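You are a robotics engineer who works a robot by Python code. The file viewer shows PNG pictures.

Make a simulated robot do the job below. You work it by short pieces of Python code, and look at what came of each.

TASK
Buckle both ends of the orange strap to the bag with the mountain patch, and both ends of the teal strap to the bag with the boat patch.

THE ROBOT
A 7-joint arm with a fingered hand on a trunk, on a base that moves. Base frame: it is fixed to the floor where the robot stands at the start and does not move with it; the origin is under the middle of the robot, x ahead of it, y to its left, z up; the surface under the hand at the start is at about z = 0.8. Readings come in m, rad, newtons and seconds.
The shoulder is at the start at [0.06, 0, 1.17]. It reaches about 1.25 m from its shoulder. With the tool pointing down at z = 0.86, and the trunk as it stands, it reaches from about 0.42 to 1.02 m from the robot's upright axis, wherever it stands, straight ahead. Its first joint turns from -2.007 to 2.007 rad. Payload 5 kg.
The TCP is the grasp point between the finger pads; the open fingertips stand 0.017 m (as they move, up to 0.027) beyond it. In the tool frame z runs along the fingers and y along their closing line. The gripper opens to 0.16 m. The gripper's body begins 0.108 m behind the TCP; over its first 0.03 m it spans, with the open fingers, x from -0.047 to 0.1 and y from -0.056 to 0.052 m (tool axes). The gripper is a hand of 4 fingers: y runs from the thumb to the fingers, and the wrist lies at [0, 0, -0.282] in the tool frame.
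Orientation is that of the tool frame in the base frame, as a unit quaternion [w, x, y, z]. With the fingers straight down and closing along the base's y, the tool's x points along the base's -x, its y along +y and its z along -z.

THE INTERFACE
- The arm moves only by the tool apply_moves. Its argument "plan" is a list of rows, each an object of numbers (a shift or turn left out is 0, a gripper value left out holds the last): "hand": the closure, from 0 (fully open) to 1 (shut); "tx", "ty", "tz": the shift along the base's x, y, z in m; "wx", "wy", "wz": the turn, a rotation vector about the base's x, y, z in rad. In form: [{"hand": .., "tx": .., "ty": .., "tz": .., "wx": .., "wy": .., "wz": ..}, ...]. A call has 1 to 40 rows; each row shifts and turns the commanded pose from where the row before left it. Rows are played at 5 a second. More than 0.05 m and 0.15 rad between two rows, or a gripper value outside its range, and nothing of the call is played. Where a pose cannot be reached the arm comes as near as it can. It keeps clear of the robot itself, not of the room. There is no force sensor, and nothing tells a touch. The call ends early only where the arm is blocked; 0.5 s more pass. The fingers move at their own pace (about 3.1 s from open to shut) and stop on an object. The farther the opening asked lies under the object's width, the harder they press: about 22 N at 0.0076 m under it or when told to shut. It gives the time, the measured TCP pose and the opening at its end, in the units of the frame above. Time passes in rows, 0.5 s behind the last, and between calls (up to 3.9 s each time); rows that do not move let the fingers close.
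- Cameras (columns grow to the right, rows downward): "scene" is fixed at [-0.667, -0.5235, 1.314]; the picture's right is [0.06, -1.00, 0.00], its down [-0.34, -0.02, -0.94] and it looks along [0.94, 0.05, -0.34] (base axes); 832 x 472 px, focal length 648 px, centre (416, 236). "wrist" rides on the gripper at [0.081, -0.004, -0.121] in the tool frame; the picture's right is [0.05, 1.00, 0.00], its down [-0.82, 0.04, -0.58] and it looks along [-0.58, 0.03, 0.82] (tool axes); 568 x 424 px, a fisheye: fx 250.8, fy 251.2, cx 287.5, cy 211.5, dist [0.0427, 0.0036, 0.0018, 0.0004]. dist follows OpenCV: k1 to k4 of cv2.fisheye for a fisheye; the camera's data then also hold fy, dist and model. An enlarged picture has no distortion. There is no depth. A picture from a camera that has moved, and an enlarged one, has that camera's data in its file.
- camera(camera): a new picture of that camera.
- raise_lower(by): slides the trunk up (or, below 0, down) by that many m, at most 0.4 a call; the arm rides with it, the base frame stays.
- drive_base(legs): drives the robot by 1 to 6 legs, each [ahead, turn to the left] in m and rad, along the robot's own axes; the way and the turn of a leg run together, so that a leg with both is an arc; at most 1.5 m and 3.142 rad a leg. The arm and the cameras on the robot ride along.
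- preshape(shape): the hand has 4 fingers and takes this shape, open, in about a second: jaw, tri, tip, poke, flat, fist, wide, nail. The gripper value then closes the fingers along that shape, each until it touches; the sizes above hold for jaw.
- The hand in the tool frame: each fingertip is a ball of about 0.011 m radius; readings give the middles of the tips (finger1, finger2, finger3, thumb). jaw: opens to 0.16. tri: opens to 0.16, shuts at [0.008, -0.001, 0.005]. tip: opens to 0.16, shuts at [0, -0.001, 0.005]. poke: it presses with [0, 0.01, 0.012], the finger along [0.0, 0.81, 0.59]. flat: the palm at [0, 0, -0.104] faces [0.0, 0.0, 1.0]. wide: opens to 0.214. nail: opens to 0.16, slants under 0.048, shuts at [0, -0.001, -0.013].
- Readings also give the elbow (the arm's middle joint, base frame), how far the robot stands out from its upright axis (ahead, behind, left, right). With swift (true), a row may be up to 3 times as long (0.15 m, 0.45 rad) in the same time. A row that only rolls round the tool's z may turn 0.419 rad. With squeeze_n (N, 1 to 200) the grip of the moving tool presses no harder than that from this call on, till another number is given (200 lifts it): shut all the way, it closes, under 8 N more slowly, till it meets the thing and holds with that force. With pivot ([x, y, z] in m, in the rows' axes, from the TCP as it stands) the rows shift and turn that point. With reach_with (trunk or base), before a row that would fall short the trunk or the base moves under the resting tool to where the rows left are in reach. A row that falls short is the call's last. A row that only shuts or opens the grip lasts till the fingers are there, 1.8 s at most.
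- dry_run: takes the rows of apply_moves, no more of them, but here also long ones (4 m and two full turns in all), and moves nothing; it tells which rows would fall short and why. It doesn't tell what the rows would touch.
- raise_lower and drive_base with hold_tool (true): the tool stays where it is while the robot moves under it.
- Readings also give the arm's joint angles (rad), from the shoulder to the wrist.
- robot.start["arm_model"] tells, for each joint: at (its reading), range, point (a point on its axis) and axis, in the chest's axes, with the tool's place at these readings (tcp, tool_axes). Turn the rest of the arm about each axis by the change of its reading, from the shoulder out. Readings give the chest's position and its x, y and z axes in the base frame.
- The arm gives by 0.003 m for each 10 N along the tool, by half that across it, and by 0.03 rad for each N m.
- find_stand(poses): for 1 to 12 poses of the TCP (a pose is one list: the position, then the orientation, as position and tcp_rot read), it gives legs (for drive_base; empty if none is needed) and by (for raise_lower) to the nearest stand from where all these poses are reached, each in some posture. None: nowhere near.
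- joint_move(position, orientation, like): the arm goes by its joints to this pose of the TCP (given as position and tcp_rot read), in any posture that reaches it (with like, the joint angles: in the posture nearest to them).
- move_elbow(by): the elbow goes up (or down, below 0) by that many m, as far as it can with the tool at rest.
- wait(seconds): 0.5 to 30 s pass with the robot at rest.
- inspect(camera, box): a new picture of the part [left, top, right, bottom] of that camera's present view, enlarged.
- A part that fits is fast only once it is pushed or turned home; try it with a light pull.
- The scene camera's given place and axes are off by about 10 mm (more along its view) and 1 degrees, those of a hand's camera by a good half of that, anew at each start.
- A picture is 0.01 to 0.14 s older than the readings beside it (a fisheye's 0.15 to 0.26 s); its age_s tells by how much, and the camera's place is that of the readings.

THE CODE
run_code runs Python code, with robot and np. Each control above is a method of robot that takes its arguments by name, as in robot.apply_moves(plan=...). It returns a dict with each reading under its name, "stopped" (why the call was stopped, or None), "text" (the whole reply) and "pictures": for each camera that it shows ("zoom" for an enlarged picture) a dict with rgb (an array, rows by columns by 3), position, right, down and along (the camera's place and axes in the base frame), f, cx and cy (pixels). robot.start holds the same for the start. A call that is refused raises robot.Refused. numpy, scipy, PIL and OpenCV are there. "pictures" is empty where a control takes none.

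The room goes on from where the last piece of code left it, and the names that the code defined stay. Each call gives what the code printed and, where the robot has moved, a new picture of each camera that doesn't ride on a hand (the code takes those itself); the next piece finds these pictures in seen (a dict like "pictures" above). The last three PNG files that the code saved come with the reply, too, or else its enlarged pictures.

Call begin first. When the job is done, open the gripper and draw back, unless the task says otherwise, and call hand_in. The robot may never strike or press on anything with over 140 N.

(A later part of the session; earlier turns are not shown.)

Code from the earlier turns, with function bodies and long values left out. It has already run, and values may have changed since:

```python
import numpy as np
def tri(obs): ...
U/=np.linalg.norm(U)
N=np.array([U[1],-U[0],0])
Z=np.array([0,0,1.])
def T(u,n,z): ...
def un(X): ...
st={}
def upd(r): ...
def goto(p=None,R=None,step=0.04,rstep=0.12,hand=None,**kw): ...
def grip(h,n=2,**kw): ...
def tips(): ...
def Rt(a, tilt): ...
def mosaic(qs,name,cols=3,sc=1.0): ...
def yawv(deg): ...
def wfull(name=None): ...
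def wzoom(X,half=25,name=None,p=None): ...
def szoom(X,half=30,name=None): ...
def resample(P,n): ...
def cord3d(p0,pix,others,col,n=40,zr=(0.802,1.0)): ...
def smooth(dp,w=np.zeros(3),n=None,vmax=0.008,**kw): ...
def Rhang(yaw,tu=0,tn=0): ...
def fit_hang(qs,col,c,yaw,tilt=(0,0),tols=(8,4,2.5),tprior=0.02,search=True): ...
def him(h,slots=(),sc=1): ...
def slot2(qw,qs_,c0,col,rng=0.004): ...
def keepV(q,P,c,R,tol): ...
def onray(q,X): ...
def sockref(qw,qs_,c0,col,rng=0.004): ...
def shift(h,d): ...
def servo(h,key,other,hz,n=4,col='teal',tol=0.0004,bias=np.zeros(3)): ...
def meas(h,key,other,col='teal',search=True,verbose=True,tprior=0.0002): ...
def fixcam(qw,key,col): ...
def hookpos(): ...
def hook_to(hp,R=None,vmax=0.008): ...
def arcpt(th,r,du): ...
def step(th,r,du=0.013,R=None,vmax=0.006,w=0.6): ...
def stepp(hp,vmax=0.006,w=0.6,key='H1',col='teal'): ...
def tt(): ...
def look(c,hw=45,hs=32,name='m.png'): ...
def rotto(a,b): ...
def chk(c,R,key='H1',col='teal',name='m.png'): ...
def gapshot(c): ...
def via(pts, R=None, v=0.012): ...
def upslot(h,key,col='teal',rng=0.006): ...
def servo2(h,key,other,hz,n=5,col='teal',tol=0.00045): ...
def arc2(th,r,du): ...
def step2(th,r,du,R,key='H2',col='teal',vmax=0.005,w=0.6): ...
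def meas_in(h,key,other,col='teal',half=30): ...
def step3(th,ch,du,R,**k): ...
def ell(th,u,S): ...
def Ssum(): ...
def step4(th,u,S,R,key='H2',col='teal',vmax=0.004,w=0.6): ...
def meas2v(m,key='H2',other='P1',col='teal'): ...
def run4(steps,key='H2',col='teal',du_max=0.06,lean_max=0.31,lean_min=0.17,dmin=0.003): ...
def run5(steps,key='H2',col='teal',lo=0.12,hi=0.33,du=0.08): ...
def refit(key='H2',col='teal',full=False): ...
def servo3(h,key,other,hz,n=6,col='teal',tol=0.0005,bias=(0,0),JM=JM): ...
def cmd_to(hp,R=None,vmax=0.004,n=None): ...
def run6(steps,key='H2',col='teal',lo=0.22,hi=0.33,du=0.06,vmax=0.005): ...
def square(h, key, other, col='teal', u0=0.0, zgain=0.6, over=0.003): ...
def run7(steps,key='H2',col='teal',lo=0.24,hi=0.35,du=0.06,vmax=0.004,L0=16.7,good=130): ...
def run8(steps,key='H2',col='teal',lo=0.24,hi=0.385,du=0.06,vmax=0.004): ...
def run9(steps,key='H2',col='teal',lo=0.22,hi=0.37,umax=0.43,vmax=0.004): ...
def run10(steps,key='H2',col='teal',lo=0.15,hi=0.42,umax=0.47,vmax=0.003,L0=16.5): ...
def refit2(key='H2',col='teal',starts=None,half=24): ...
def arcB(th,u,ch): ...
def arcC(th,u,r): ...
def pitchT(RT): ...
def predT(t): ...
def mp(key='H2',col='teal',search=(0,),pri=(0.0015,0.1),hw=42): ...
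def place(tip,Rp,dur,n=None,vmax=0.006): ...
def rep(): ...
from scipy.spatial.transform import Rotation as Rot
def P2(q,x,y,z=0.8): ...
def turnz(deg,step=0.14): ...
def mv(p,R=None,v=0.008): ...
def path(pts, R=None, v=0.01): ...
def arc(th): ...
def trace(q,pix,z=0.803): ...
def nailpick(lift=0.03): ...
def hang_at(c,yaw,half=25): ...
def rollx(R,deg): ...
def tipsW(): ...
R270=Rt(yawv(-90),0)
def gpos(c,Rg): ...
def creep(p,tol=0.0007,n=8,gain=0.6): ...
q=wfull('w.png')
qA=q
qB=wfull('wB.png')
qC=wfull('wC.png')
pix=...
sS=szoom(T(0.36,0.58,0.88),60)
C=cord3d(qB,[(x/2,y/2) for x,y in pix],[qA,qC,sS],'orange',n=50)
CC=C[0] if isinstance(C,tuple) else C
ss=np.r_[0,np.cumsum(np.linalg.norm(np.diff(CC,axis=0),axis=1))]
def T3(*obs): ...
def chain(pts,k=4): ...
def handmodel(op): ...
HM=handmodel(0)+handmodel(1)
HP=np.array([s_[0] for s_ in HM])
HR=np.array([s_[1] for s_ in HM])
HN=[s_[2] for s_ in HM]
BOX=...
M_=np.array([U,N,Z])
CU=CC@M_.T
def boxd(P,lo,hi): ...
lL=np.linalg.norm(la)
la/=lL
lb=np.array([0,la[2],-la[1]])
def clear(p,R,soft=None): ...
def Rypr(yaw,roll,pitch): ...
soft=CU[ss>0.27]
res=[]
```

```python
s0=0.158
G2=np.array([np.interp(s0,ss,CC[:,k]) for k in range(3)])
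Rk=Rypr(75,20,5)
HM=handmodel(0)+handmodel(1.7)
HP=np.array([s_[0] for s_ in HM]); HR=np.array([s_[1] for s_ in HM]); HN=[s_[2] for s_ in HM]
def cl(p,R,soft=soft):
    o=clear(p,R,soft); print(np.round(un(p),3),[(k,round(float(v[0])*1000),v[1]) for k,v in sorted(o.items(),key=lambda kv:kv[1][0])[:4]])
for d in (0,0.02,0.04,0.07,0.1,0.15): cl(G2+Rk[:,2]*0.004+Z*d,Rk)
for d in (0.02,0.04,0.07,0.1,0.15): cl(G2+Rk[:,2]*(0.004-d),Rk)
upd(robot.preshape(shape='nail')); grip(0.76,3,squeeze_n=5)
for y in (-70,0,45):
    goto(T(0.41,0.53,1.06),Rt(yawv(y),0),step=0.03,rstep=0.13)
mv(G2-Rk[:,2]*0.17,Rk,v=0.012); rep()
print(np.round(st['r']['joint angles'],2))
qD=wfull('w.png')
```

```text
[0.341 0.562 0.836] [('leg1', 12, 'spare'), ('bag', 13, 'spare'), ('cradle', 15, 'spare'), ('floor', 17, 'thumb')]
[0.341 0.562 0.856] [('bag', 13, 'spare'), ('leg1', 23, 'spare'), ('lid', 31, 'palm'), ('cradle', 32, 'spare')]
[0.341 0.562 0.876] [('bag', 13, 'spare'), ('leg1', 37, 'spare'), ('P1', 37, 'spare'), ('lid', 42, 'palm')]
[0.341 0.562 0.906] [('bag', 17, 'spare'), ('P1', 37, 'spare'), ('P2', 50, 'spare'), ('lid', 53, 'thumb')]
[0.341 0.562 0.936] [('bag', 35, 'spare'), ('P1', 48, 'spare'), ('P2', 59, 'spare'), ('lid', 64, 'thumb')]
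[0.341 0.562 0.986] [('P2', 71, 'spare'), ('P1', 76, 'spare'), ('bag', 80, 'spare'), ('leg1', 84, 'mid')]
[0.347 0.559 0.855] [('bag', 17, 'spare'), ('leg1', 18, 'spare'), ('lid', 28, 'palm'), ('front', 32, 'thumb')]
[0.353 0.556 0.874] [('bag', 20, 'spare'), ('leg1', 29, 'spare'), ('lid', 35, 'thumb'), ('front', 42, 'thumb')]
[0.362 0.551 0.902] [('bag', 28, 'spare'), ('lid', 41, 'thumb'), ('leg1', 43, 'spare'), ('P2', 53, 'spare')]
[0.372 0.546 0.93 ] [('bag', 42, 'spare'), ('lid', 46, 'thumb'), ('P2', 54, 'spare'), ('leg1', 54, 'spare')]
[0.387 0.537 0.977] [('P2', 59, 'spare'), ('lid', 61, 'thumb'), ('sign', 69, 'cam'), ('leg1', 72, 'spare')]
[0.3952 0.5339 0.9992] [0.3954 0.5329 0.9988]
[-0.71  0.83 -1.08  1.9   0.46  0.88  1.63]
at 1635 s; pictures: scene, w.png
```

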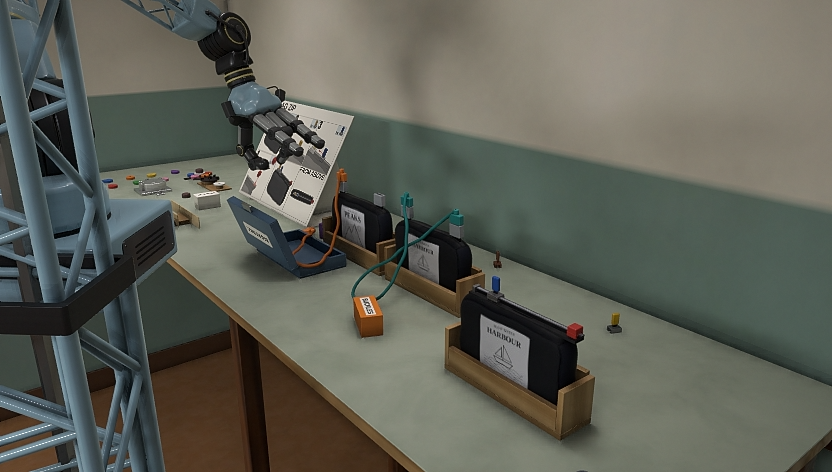

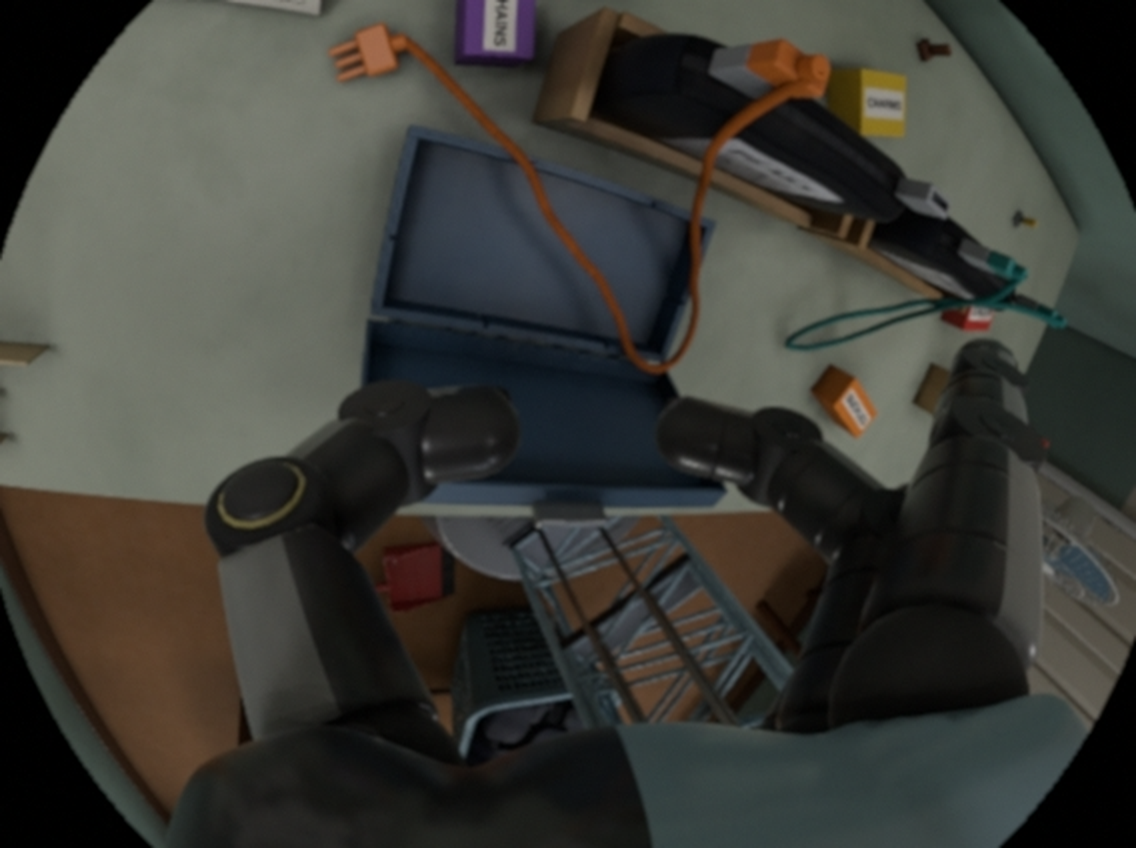

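```python
mv(G2-Rk[:,2]*0.04,Rk,v=0.008); robot.wait(seconds=0.5); rep()
qE=wfull('w.png'); sS=szoom(T(0.35,0.57,0.87),45,'s.png')
pix2=[(705,315),(672,292),(650,272),(630,243),(600,217),(565,190),(535,160),(510,125)]
C2=cord3d(qB,[(x/2,y/2) for x,y in pix2],[qA,qC,qD,qE,sS],'orange',n=24,zr=(0.81,0.87))[0]
for p in C2[::2]: print(np.round(un(p),4), np.round(st['R'].T@(p-st['p']),4))
```

```text
[0.3537 0.5534 0.8768] [0.3544 0.5522 0.8769]
[0.428  0.6313 0.83  ] [ 0.09   -0.0676  0.0336]
[0.4104 0.6202 0.834 ] [ 0.0752 -0.0524  0.0335]
[0.3948 0.6109 0.834 ] [ 0.0622 -0.0401  0.0368]
[0.3813 0.5996 0.834 ] [ 0.0479 -0.0302  0.0391]
[0.3704 0.5855 0.836 ] [ 0.0317 -0.0224  0.0383]
[0.3585 0.5733 0.838 ] [ 0.0171 -0.0135  0.0381]
[0.3454 0.5638 0.84  ] [ 0.0048 -0.0028  0.0388]
[0.3325 0.5552 0.84  ] [-0.0068  0.0072  0.0413]
[0.3203 0.546  0.84  ] [-0.0188  0.0164  0.0436]
[0.309  0.5359 0.84  ] [-0.0313  0.0246  0.0454]
[0.2989 0.5249 0.84  ] [-0.0445  0.0315  0.0468]
[0.2899 0.513  0.84  ] [-0.0583  0.0372  0.0476]
at 1642 s; pictures: scene, w.png, s.png
```

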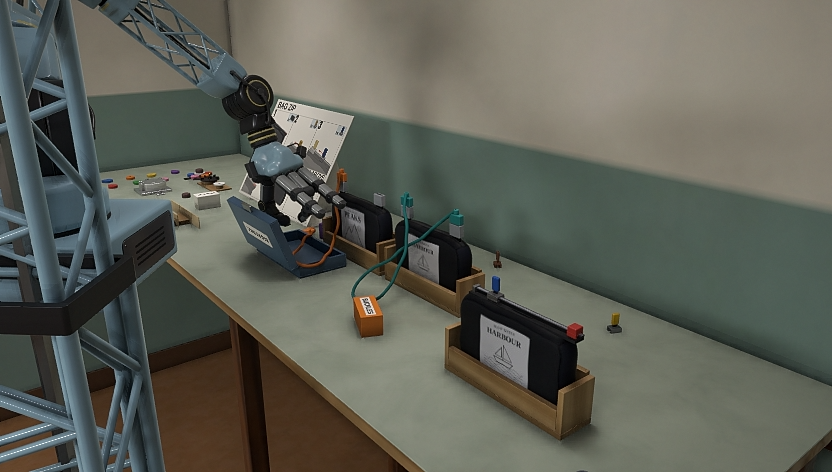

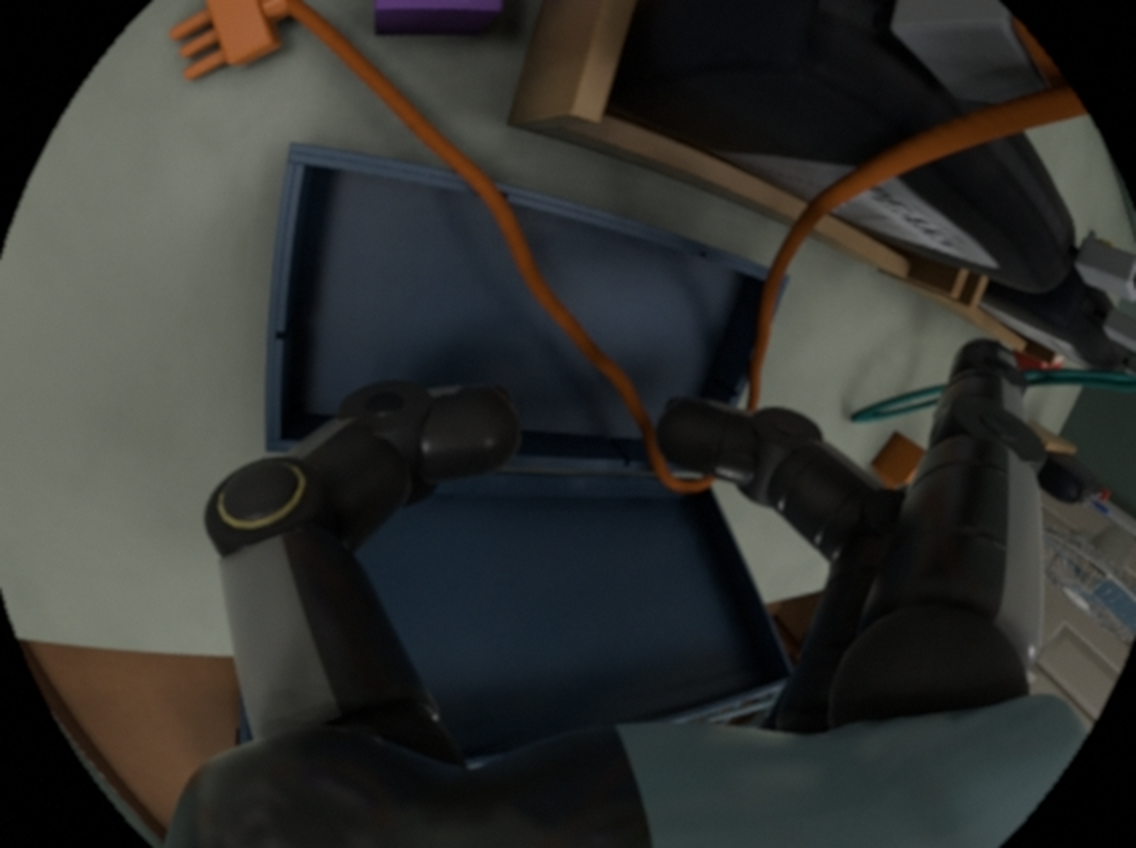

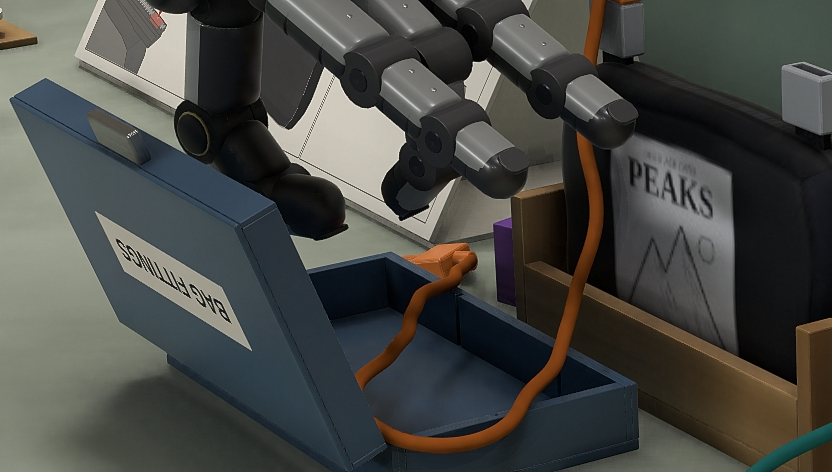

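```python
tg=st['p']+st['R']@np.array([0,0.0028,0.0453]); cl(tg,Rk)
mv(tg,Rk,v=0.005); robot.wait(seconds=0.5); rep()
print(np.round(st['R'].T@(tg-st['p']),4))
for p in C2[10:16]: print(np.round(st['R'].T@(p-st['p']),4))
a=wzoom(G2,55); b=szoom(G2+Z*0.005,22); c=szoom(T(0.33,0.58,0.88),50)
mosaic([a,b,c],'m.png',2)
```

```text
[0.337 0.561 0.835] [('bag', 14, 'spare'), ('leg1', 15, 'spare'), ('cradle', 15, 'spare'), ('floor', 16, 'thumb')]
[0.3361 0.5624 0.8355] [0.3362 0.5612 0.8345]
[-0.0006 -0.001  -0.0003]
[ 0.0165 -0.0173 -0.0075]
[ 0.0103 -0.0124 -0.0063]
[ 0.0041 -0.0066 -0.0068]
[-0.0017 -0.0016 -0.0055]
[-0.0075  0.0034 -0.0043]
[-0.0134  0.0081 -0.0031]
at 1646 s; pictures: scene, m.png
```

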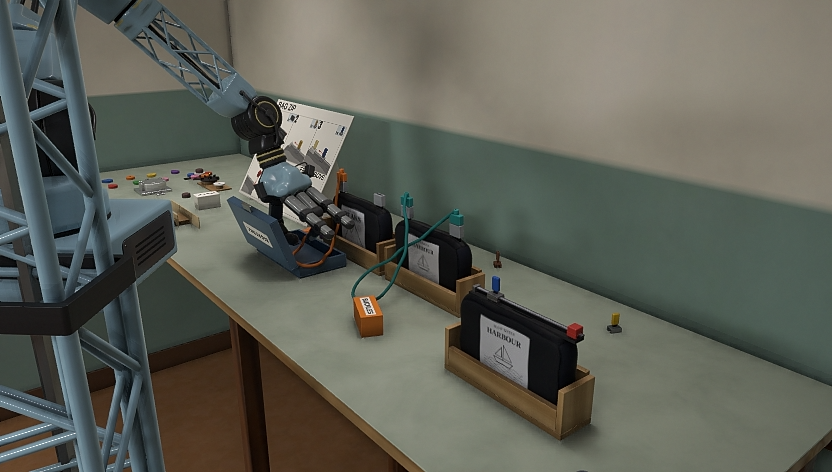

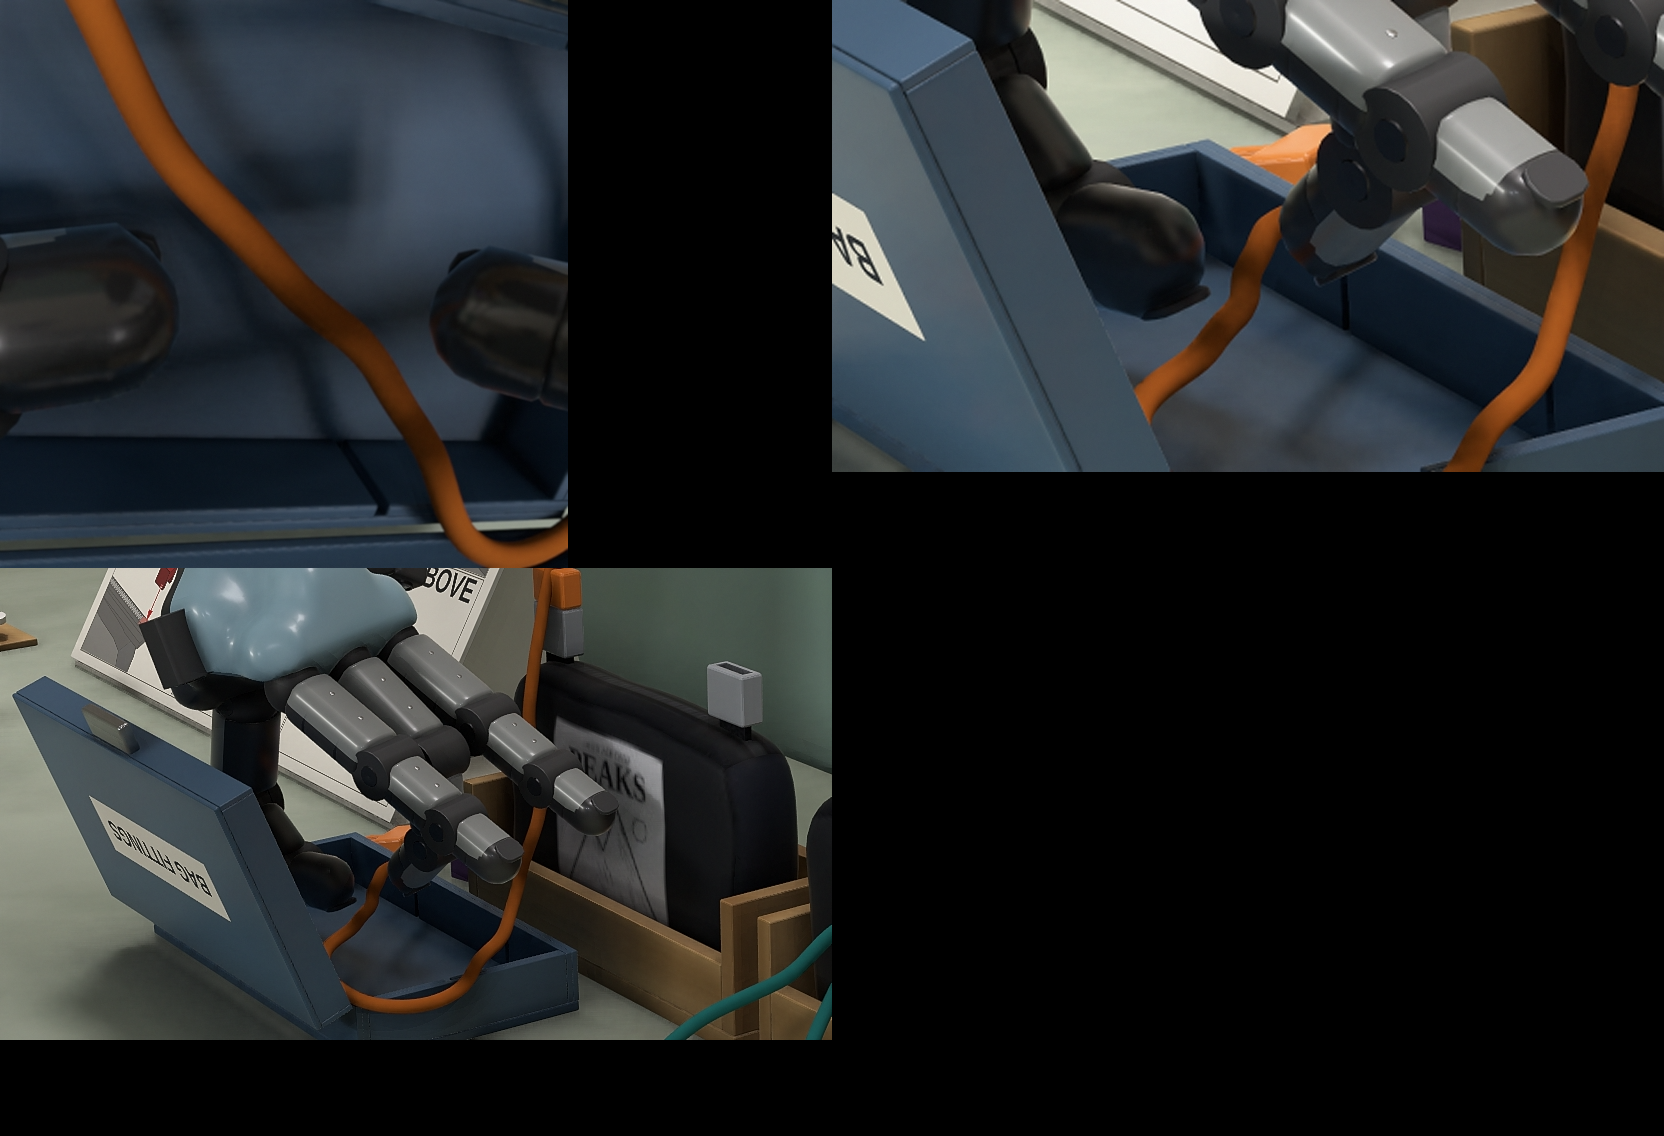

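```python
smooth(Rk[:,2]*0.002,n=2); rep()
for h_ in (0.82,0.88,0.93): grip(h_,2,squeeze_n=5)
a=wzoom(G2,55)
grip(1.0,3,squeeze_n=5); rep(); print(np.round(tips(),4).tolist())
b=wzoom(G2,55)
smooth(Z*0.02+U*0.008,vmax=0.004); rep(); print(np.round(tips()[[1,3]],4).tolist())
c=wzoom(st['p'],55); d=szoom(st['p'],25)
mosaic([a,b,c,d],'m.png',2)
```

```text
[0.3347 0.562  0.8349] [0.3358 0.5614 0.8339]
[0.3348 0.562  0.8349] [0.3359 0.5614 0.8339]
[[0.0311, 0.1176, -0.0094], [-0.0001, 0.01, -0.0107], [-0.0299, 0.1158, -0.0081], [0.0006, -0.0143, -0.0138]]
[0.3434 0.5623 0.8548] [0.3435 0.5614 0.8541]
[[-0.0001, 0.01, -0.0107], [0.0006, -0.0143, -0.0138]]
at 1656 s; pictures: scene, m.png
```

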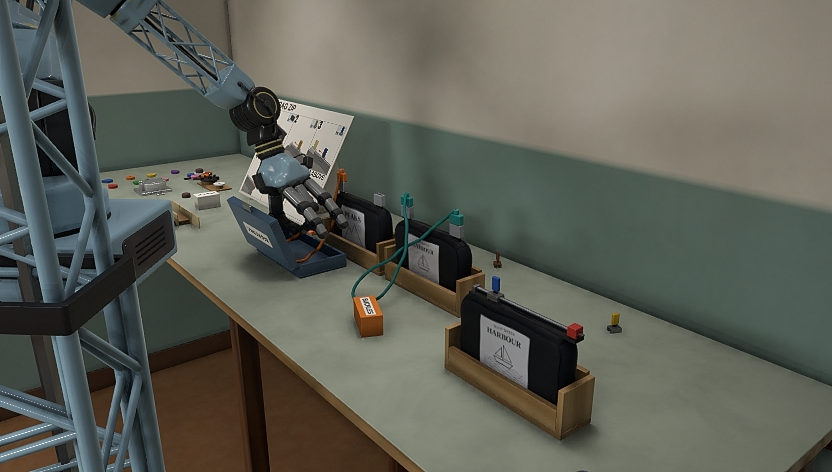

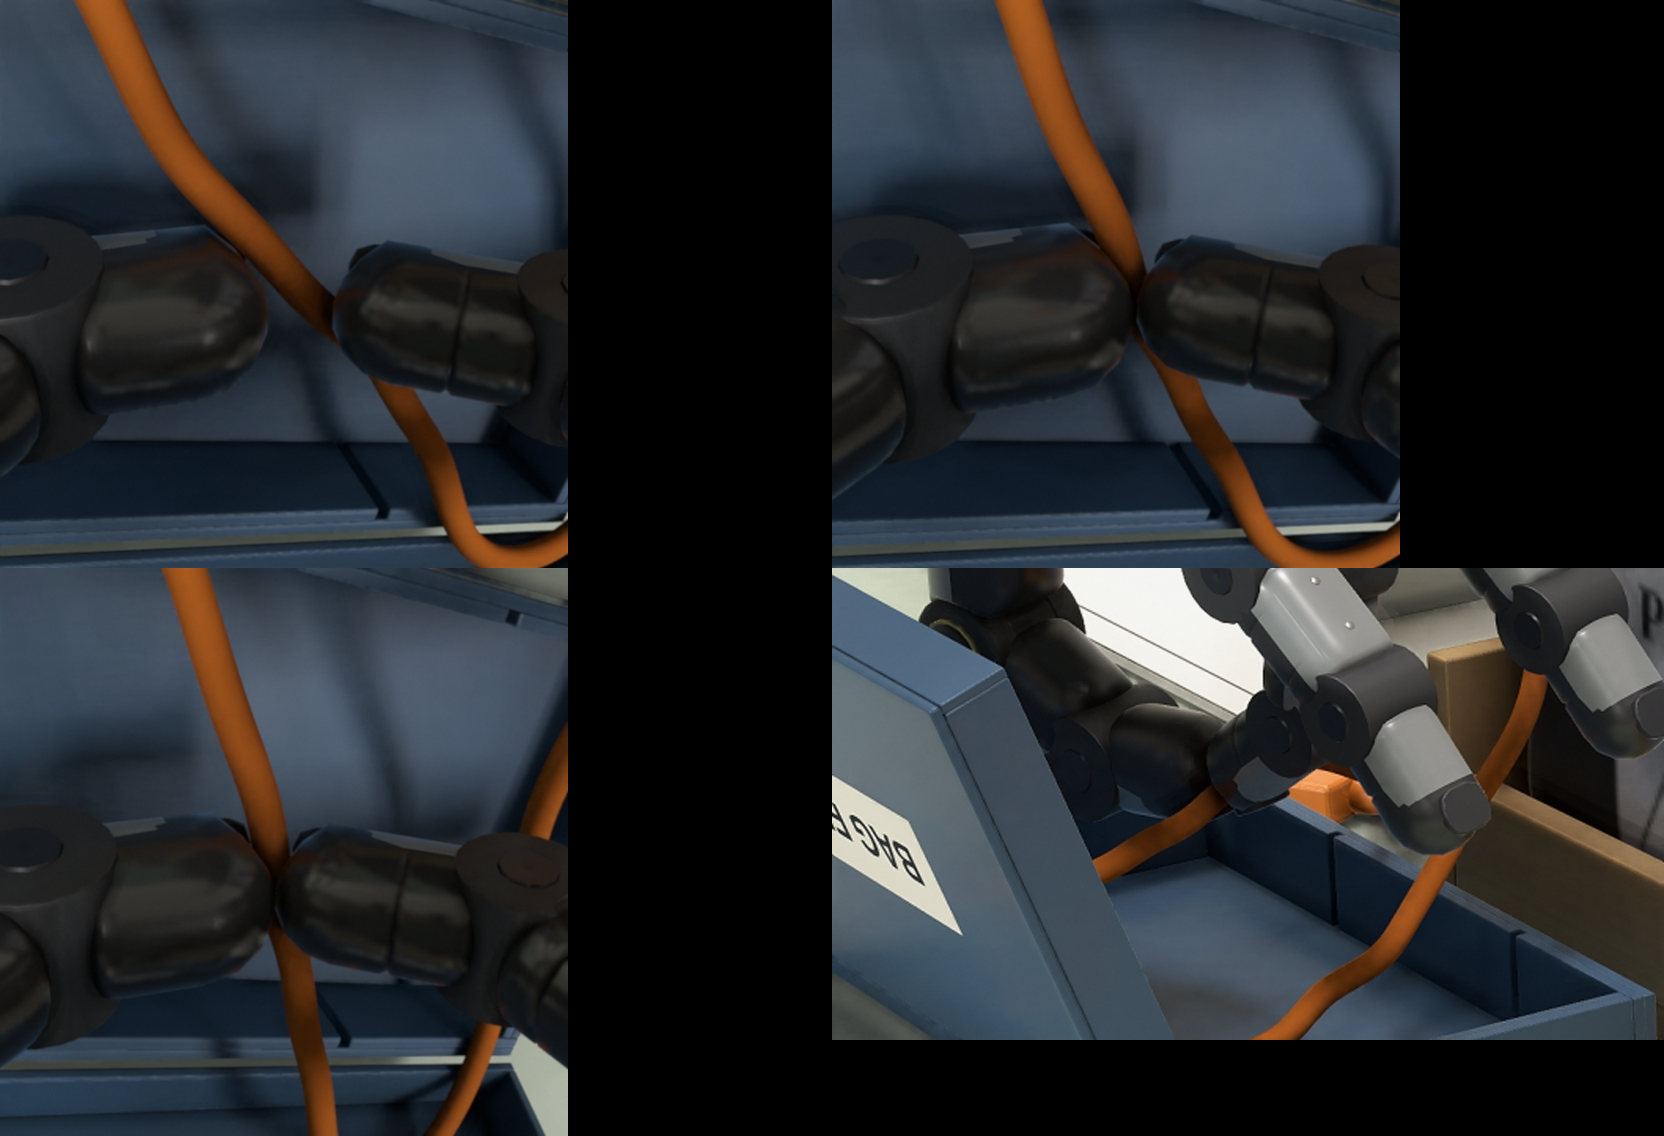

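```python
q0=wfull()
W=[(T(0.362,0.553,0.885),Rypr(70,20,5)),(T(0.39,0.548,0.92),Rypr(60,18,3)),(T(0.405,0.548,0.96),Rypr(52,10,0))]
for p,R in W: cl(p,R)
ims=[]
for p,R in W:
    mv(p,R,v=0.004); rep(); print(np.round(tips()[[1,3]],4).tolist())
    ims.append(wzoom(T(0.43,0.62,0.83),100))
ims.append(szoom(T(0.38,0.58,0.90),60))
mosaic(ims,'m.png',2)
```

```text
[0.362 0.553 0.885] [('bag', 17, 'spare'), ('leg1', 27, 'spare'), ('lid', 30, 'thumb'), ('P2', 44, 'spare')]
[0.39  0.548 0.92 ] [('bag', 15, 'spare'), ('leg1', 16, 'spare'), ('P2', 19, 'spare'), ('lid', 28, 'thumb')]
[0.405 0.548 0.96 ] [('P2', -2, 'spare'), ('leg1', 14, 'spare'), ('bag', 31, 'spare'), ('lid', 50, 'thumb')]
[0.3611 0.552  0.8851] [0.3622 0.5508 0.8841]
[[-0.0001, 0.01, -0.0107], [0.0006, -0.0143, -0.0138]]
[0.39   0.5484 0.9201] [0.3909 0.5478 0.9195]
[[0.0004, 0.0086, -0.0104], [0.0006, -0.0143, -0.0138]]
[0.406  0.5478 0.9592] [0.4061 0.547  0.9593]
[[0.0006, 0.0093, -0.0121], [0.0006, -0.0143, -0.0138]]
at 1669 s; pictures: scene, m.png
```

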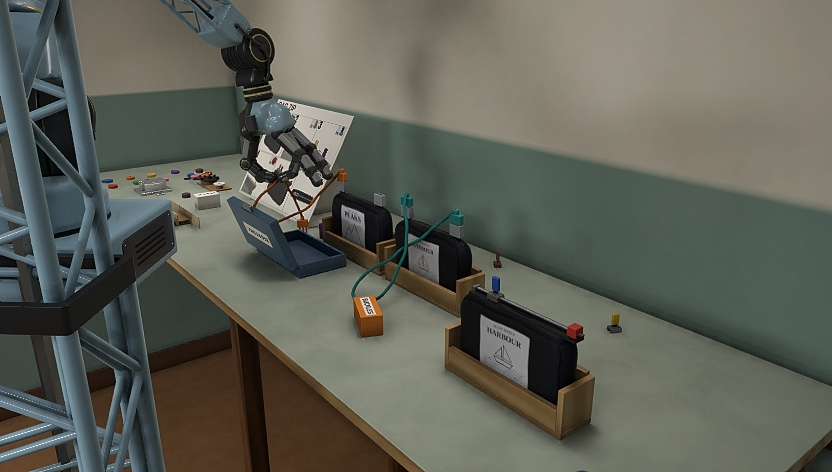

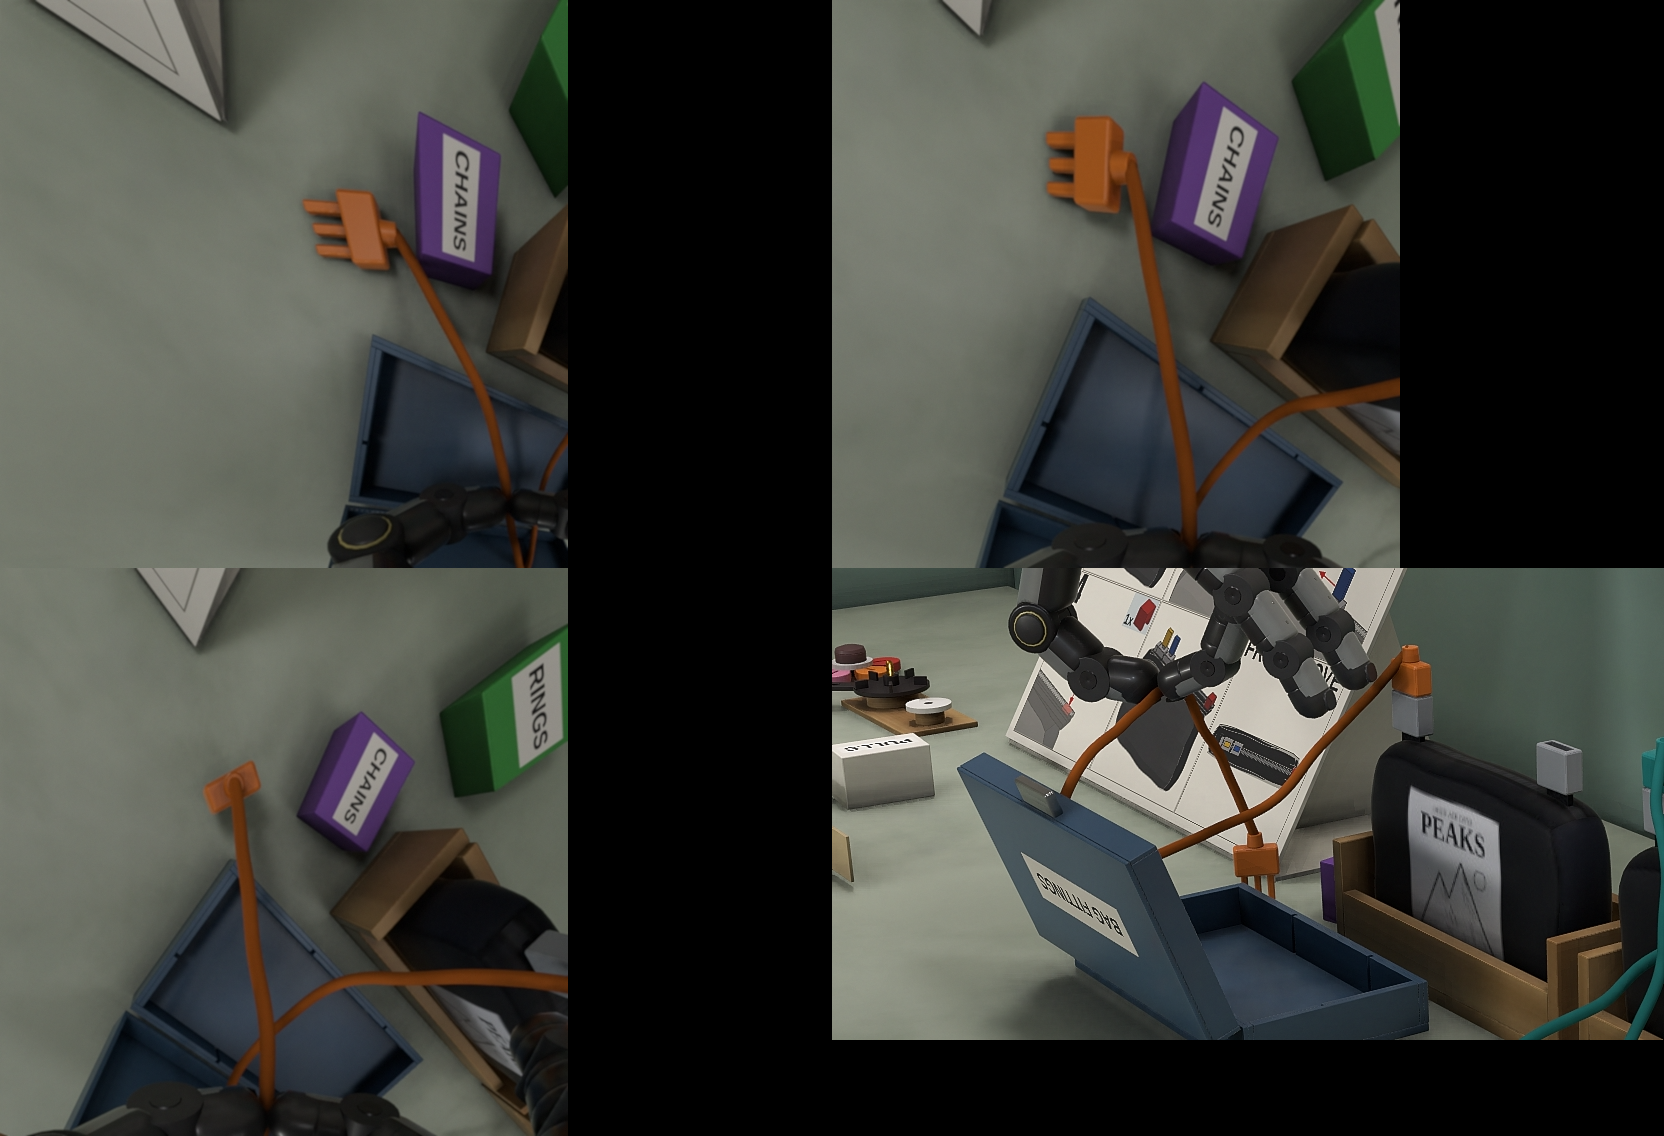

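```python
W=[(T(0.415,0.545,1.02),Rypr(55,10,0)),(T(0.40,0.57,1.12),Rypr(65,0,0))]
for p,R in W: cl(p,R,None)
for p,R in W:
    mv(p,R,v=0.005); rep(); print(np.round(tips()[[1,3]],4).tolist())
robot.wait(seconds=1.0)
c0=st['p']+yawv(62)*0.11-Z*0.13
s=szoom(c0,40); w=wzoom(c0,60); b=szoom(T(0.38,0.58,0.98),70)
mosaic([s,w,b],'m.png',2)
```

```text
[0.415 0.545 1.02 ] [('P2', 40, 'spare'), ('sign', 67, 'cam'), ('bag', 92, 'spare'), ('lid', 95, 'thumb')]
[0.4  0.57 1.12] [('P2', 116, 'spare'), ('sign', 128, 'thumb'), ('bag', 174, 'spare'), ('P1', 183, 'spare')]
[0.4149 0.5453 1.0192] [0.4148 0.5439 1.0193]
[[0.0006, 0.0093, -0.0121], [0.0006, -0.0143, -0.0138]]
[0.399  0.5695 1.1219] [0.3999 0.5691 1.1209]
[[-0.0004, 0.0092, -0.0116], [0.0006, -0.0143, -0.0138]]
at 1682 s; pictures: scene, m.png
```

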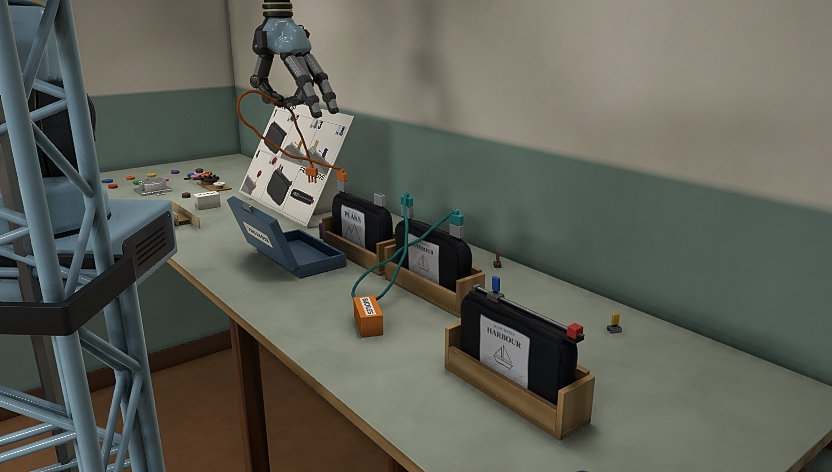

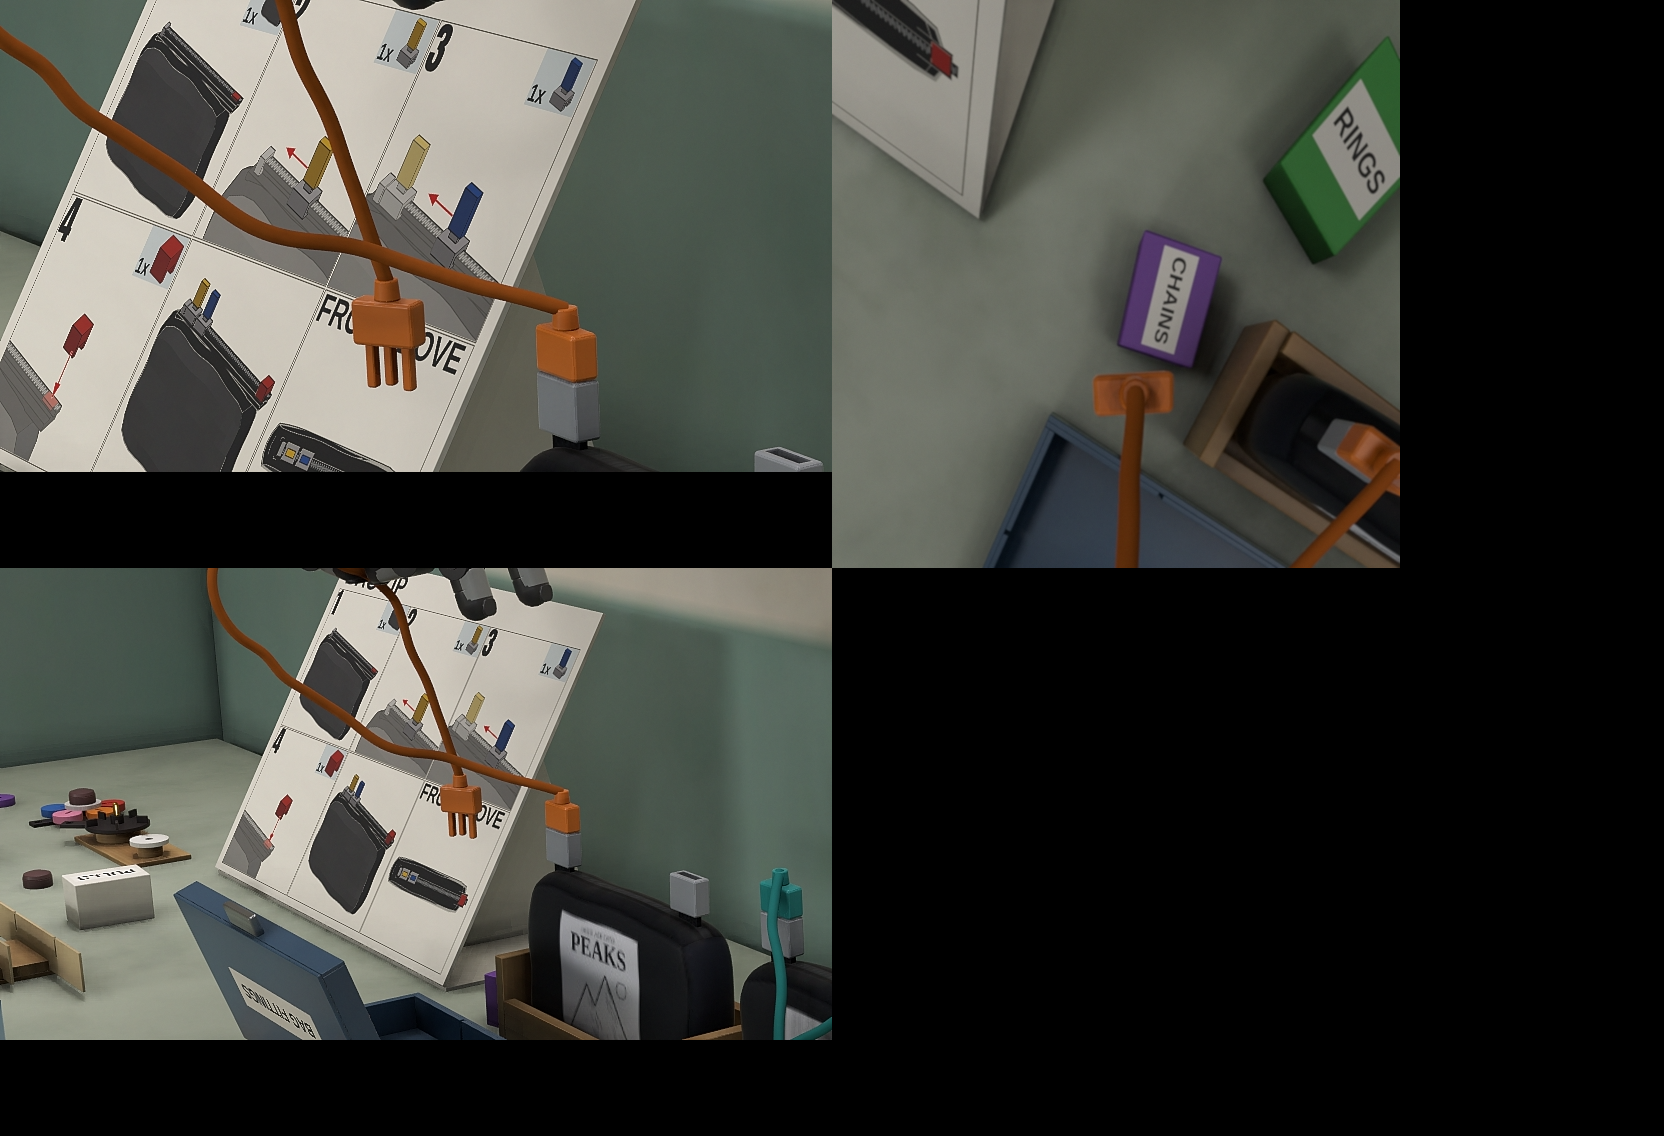

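```python
path([T(0.39,0.62,1.15),T(0.36,0.64,1.16),T(0.27,0.64,1.15),T(0.19,0.635,1.125)],Rypr(85,0,0),v=0.006); robot.wait(seconds=1.2); rep(); print(np.round(tips()[[1,3]],4).tolist())
c0=st['p']+yawv(85)*0.075-Z*0.15
s=szoom(c0,30); w=wzoom(c0,50); b=szoom(T(0.26,0.58,0.99),75)
mosaic([s,w,b],'m.png',2)
```

```text
[0.1895 0.6357 1.1248] [0.1908 0.6348 1.1243]
[[-0.0004, 0.0092, -0.0116], [0.0006, -0.0143, -0.0138]]
at 1696 s; pictures: scene, m.png
```

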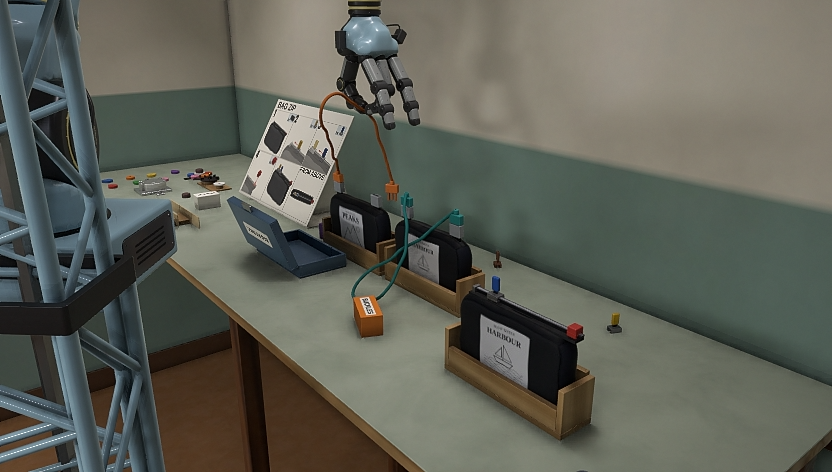

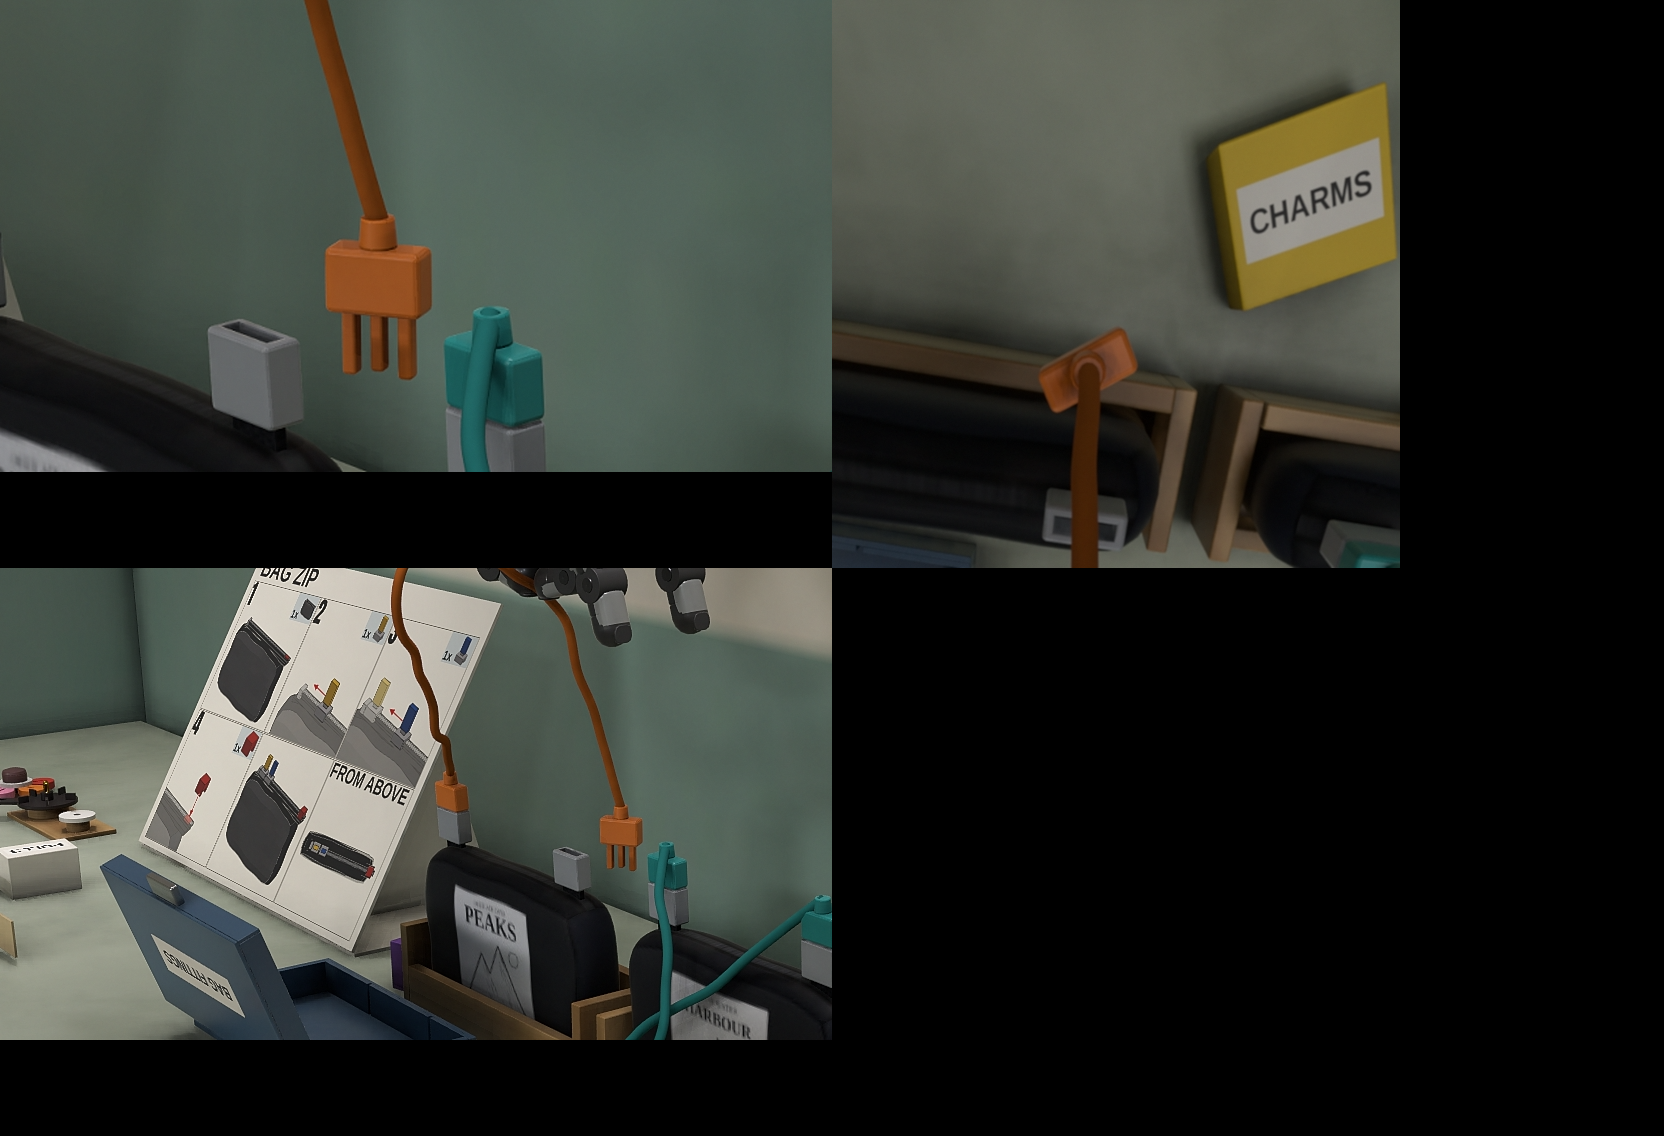

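```python
X=tri([(w,1088-832,372),(s,377,218)]); X=X[0] if isinstance(X,tuple) else X
h=fit_hang([w,s],'orange',X-Z*0.0165,-38); print(np.round(un(h['c']),4),h['yaw'])
S1=tri([(w,1085-832,527),(s,254,331)]); S1=S1[0] if isinstance(S1,tuple) else S1; print('P1',np.round(un(S1),4))
off=h['c']-st['p']; u1,n1,_=un(S1)
mv(T(u1+0.001,n1+0.024,0.962)-off,v=0.003); rep()
ims=[szoom(T(u1,n1+0.015,0.96),20)]
mv(T(u1-0.002,n1+0.0085,0.962)-off,v=0.0012); robot.wait(seconds=1); rep()
ims.append(szoom(T(u1,n1+0.015,0.96),20)); ims.append(wzoom(T(u1,n1+0.015,0.96),30))
mosaic(ims,'m.png',2)
```

```text
[0.1992 0.6992 0.9641] -32.83030984875367
P1 [0.1944 0.6553 0.9589]
[0.1872 0.6153 1.1228] [0.1883 0.6146 1.1228]
[0.182  0.6012 1.1237] [0.1829 0.6001 1.1229]
at 1705 s; pictures: scene, m.png
```

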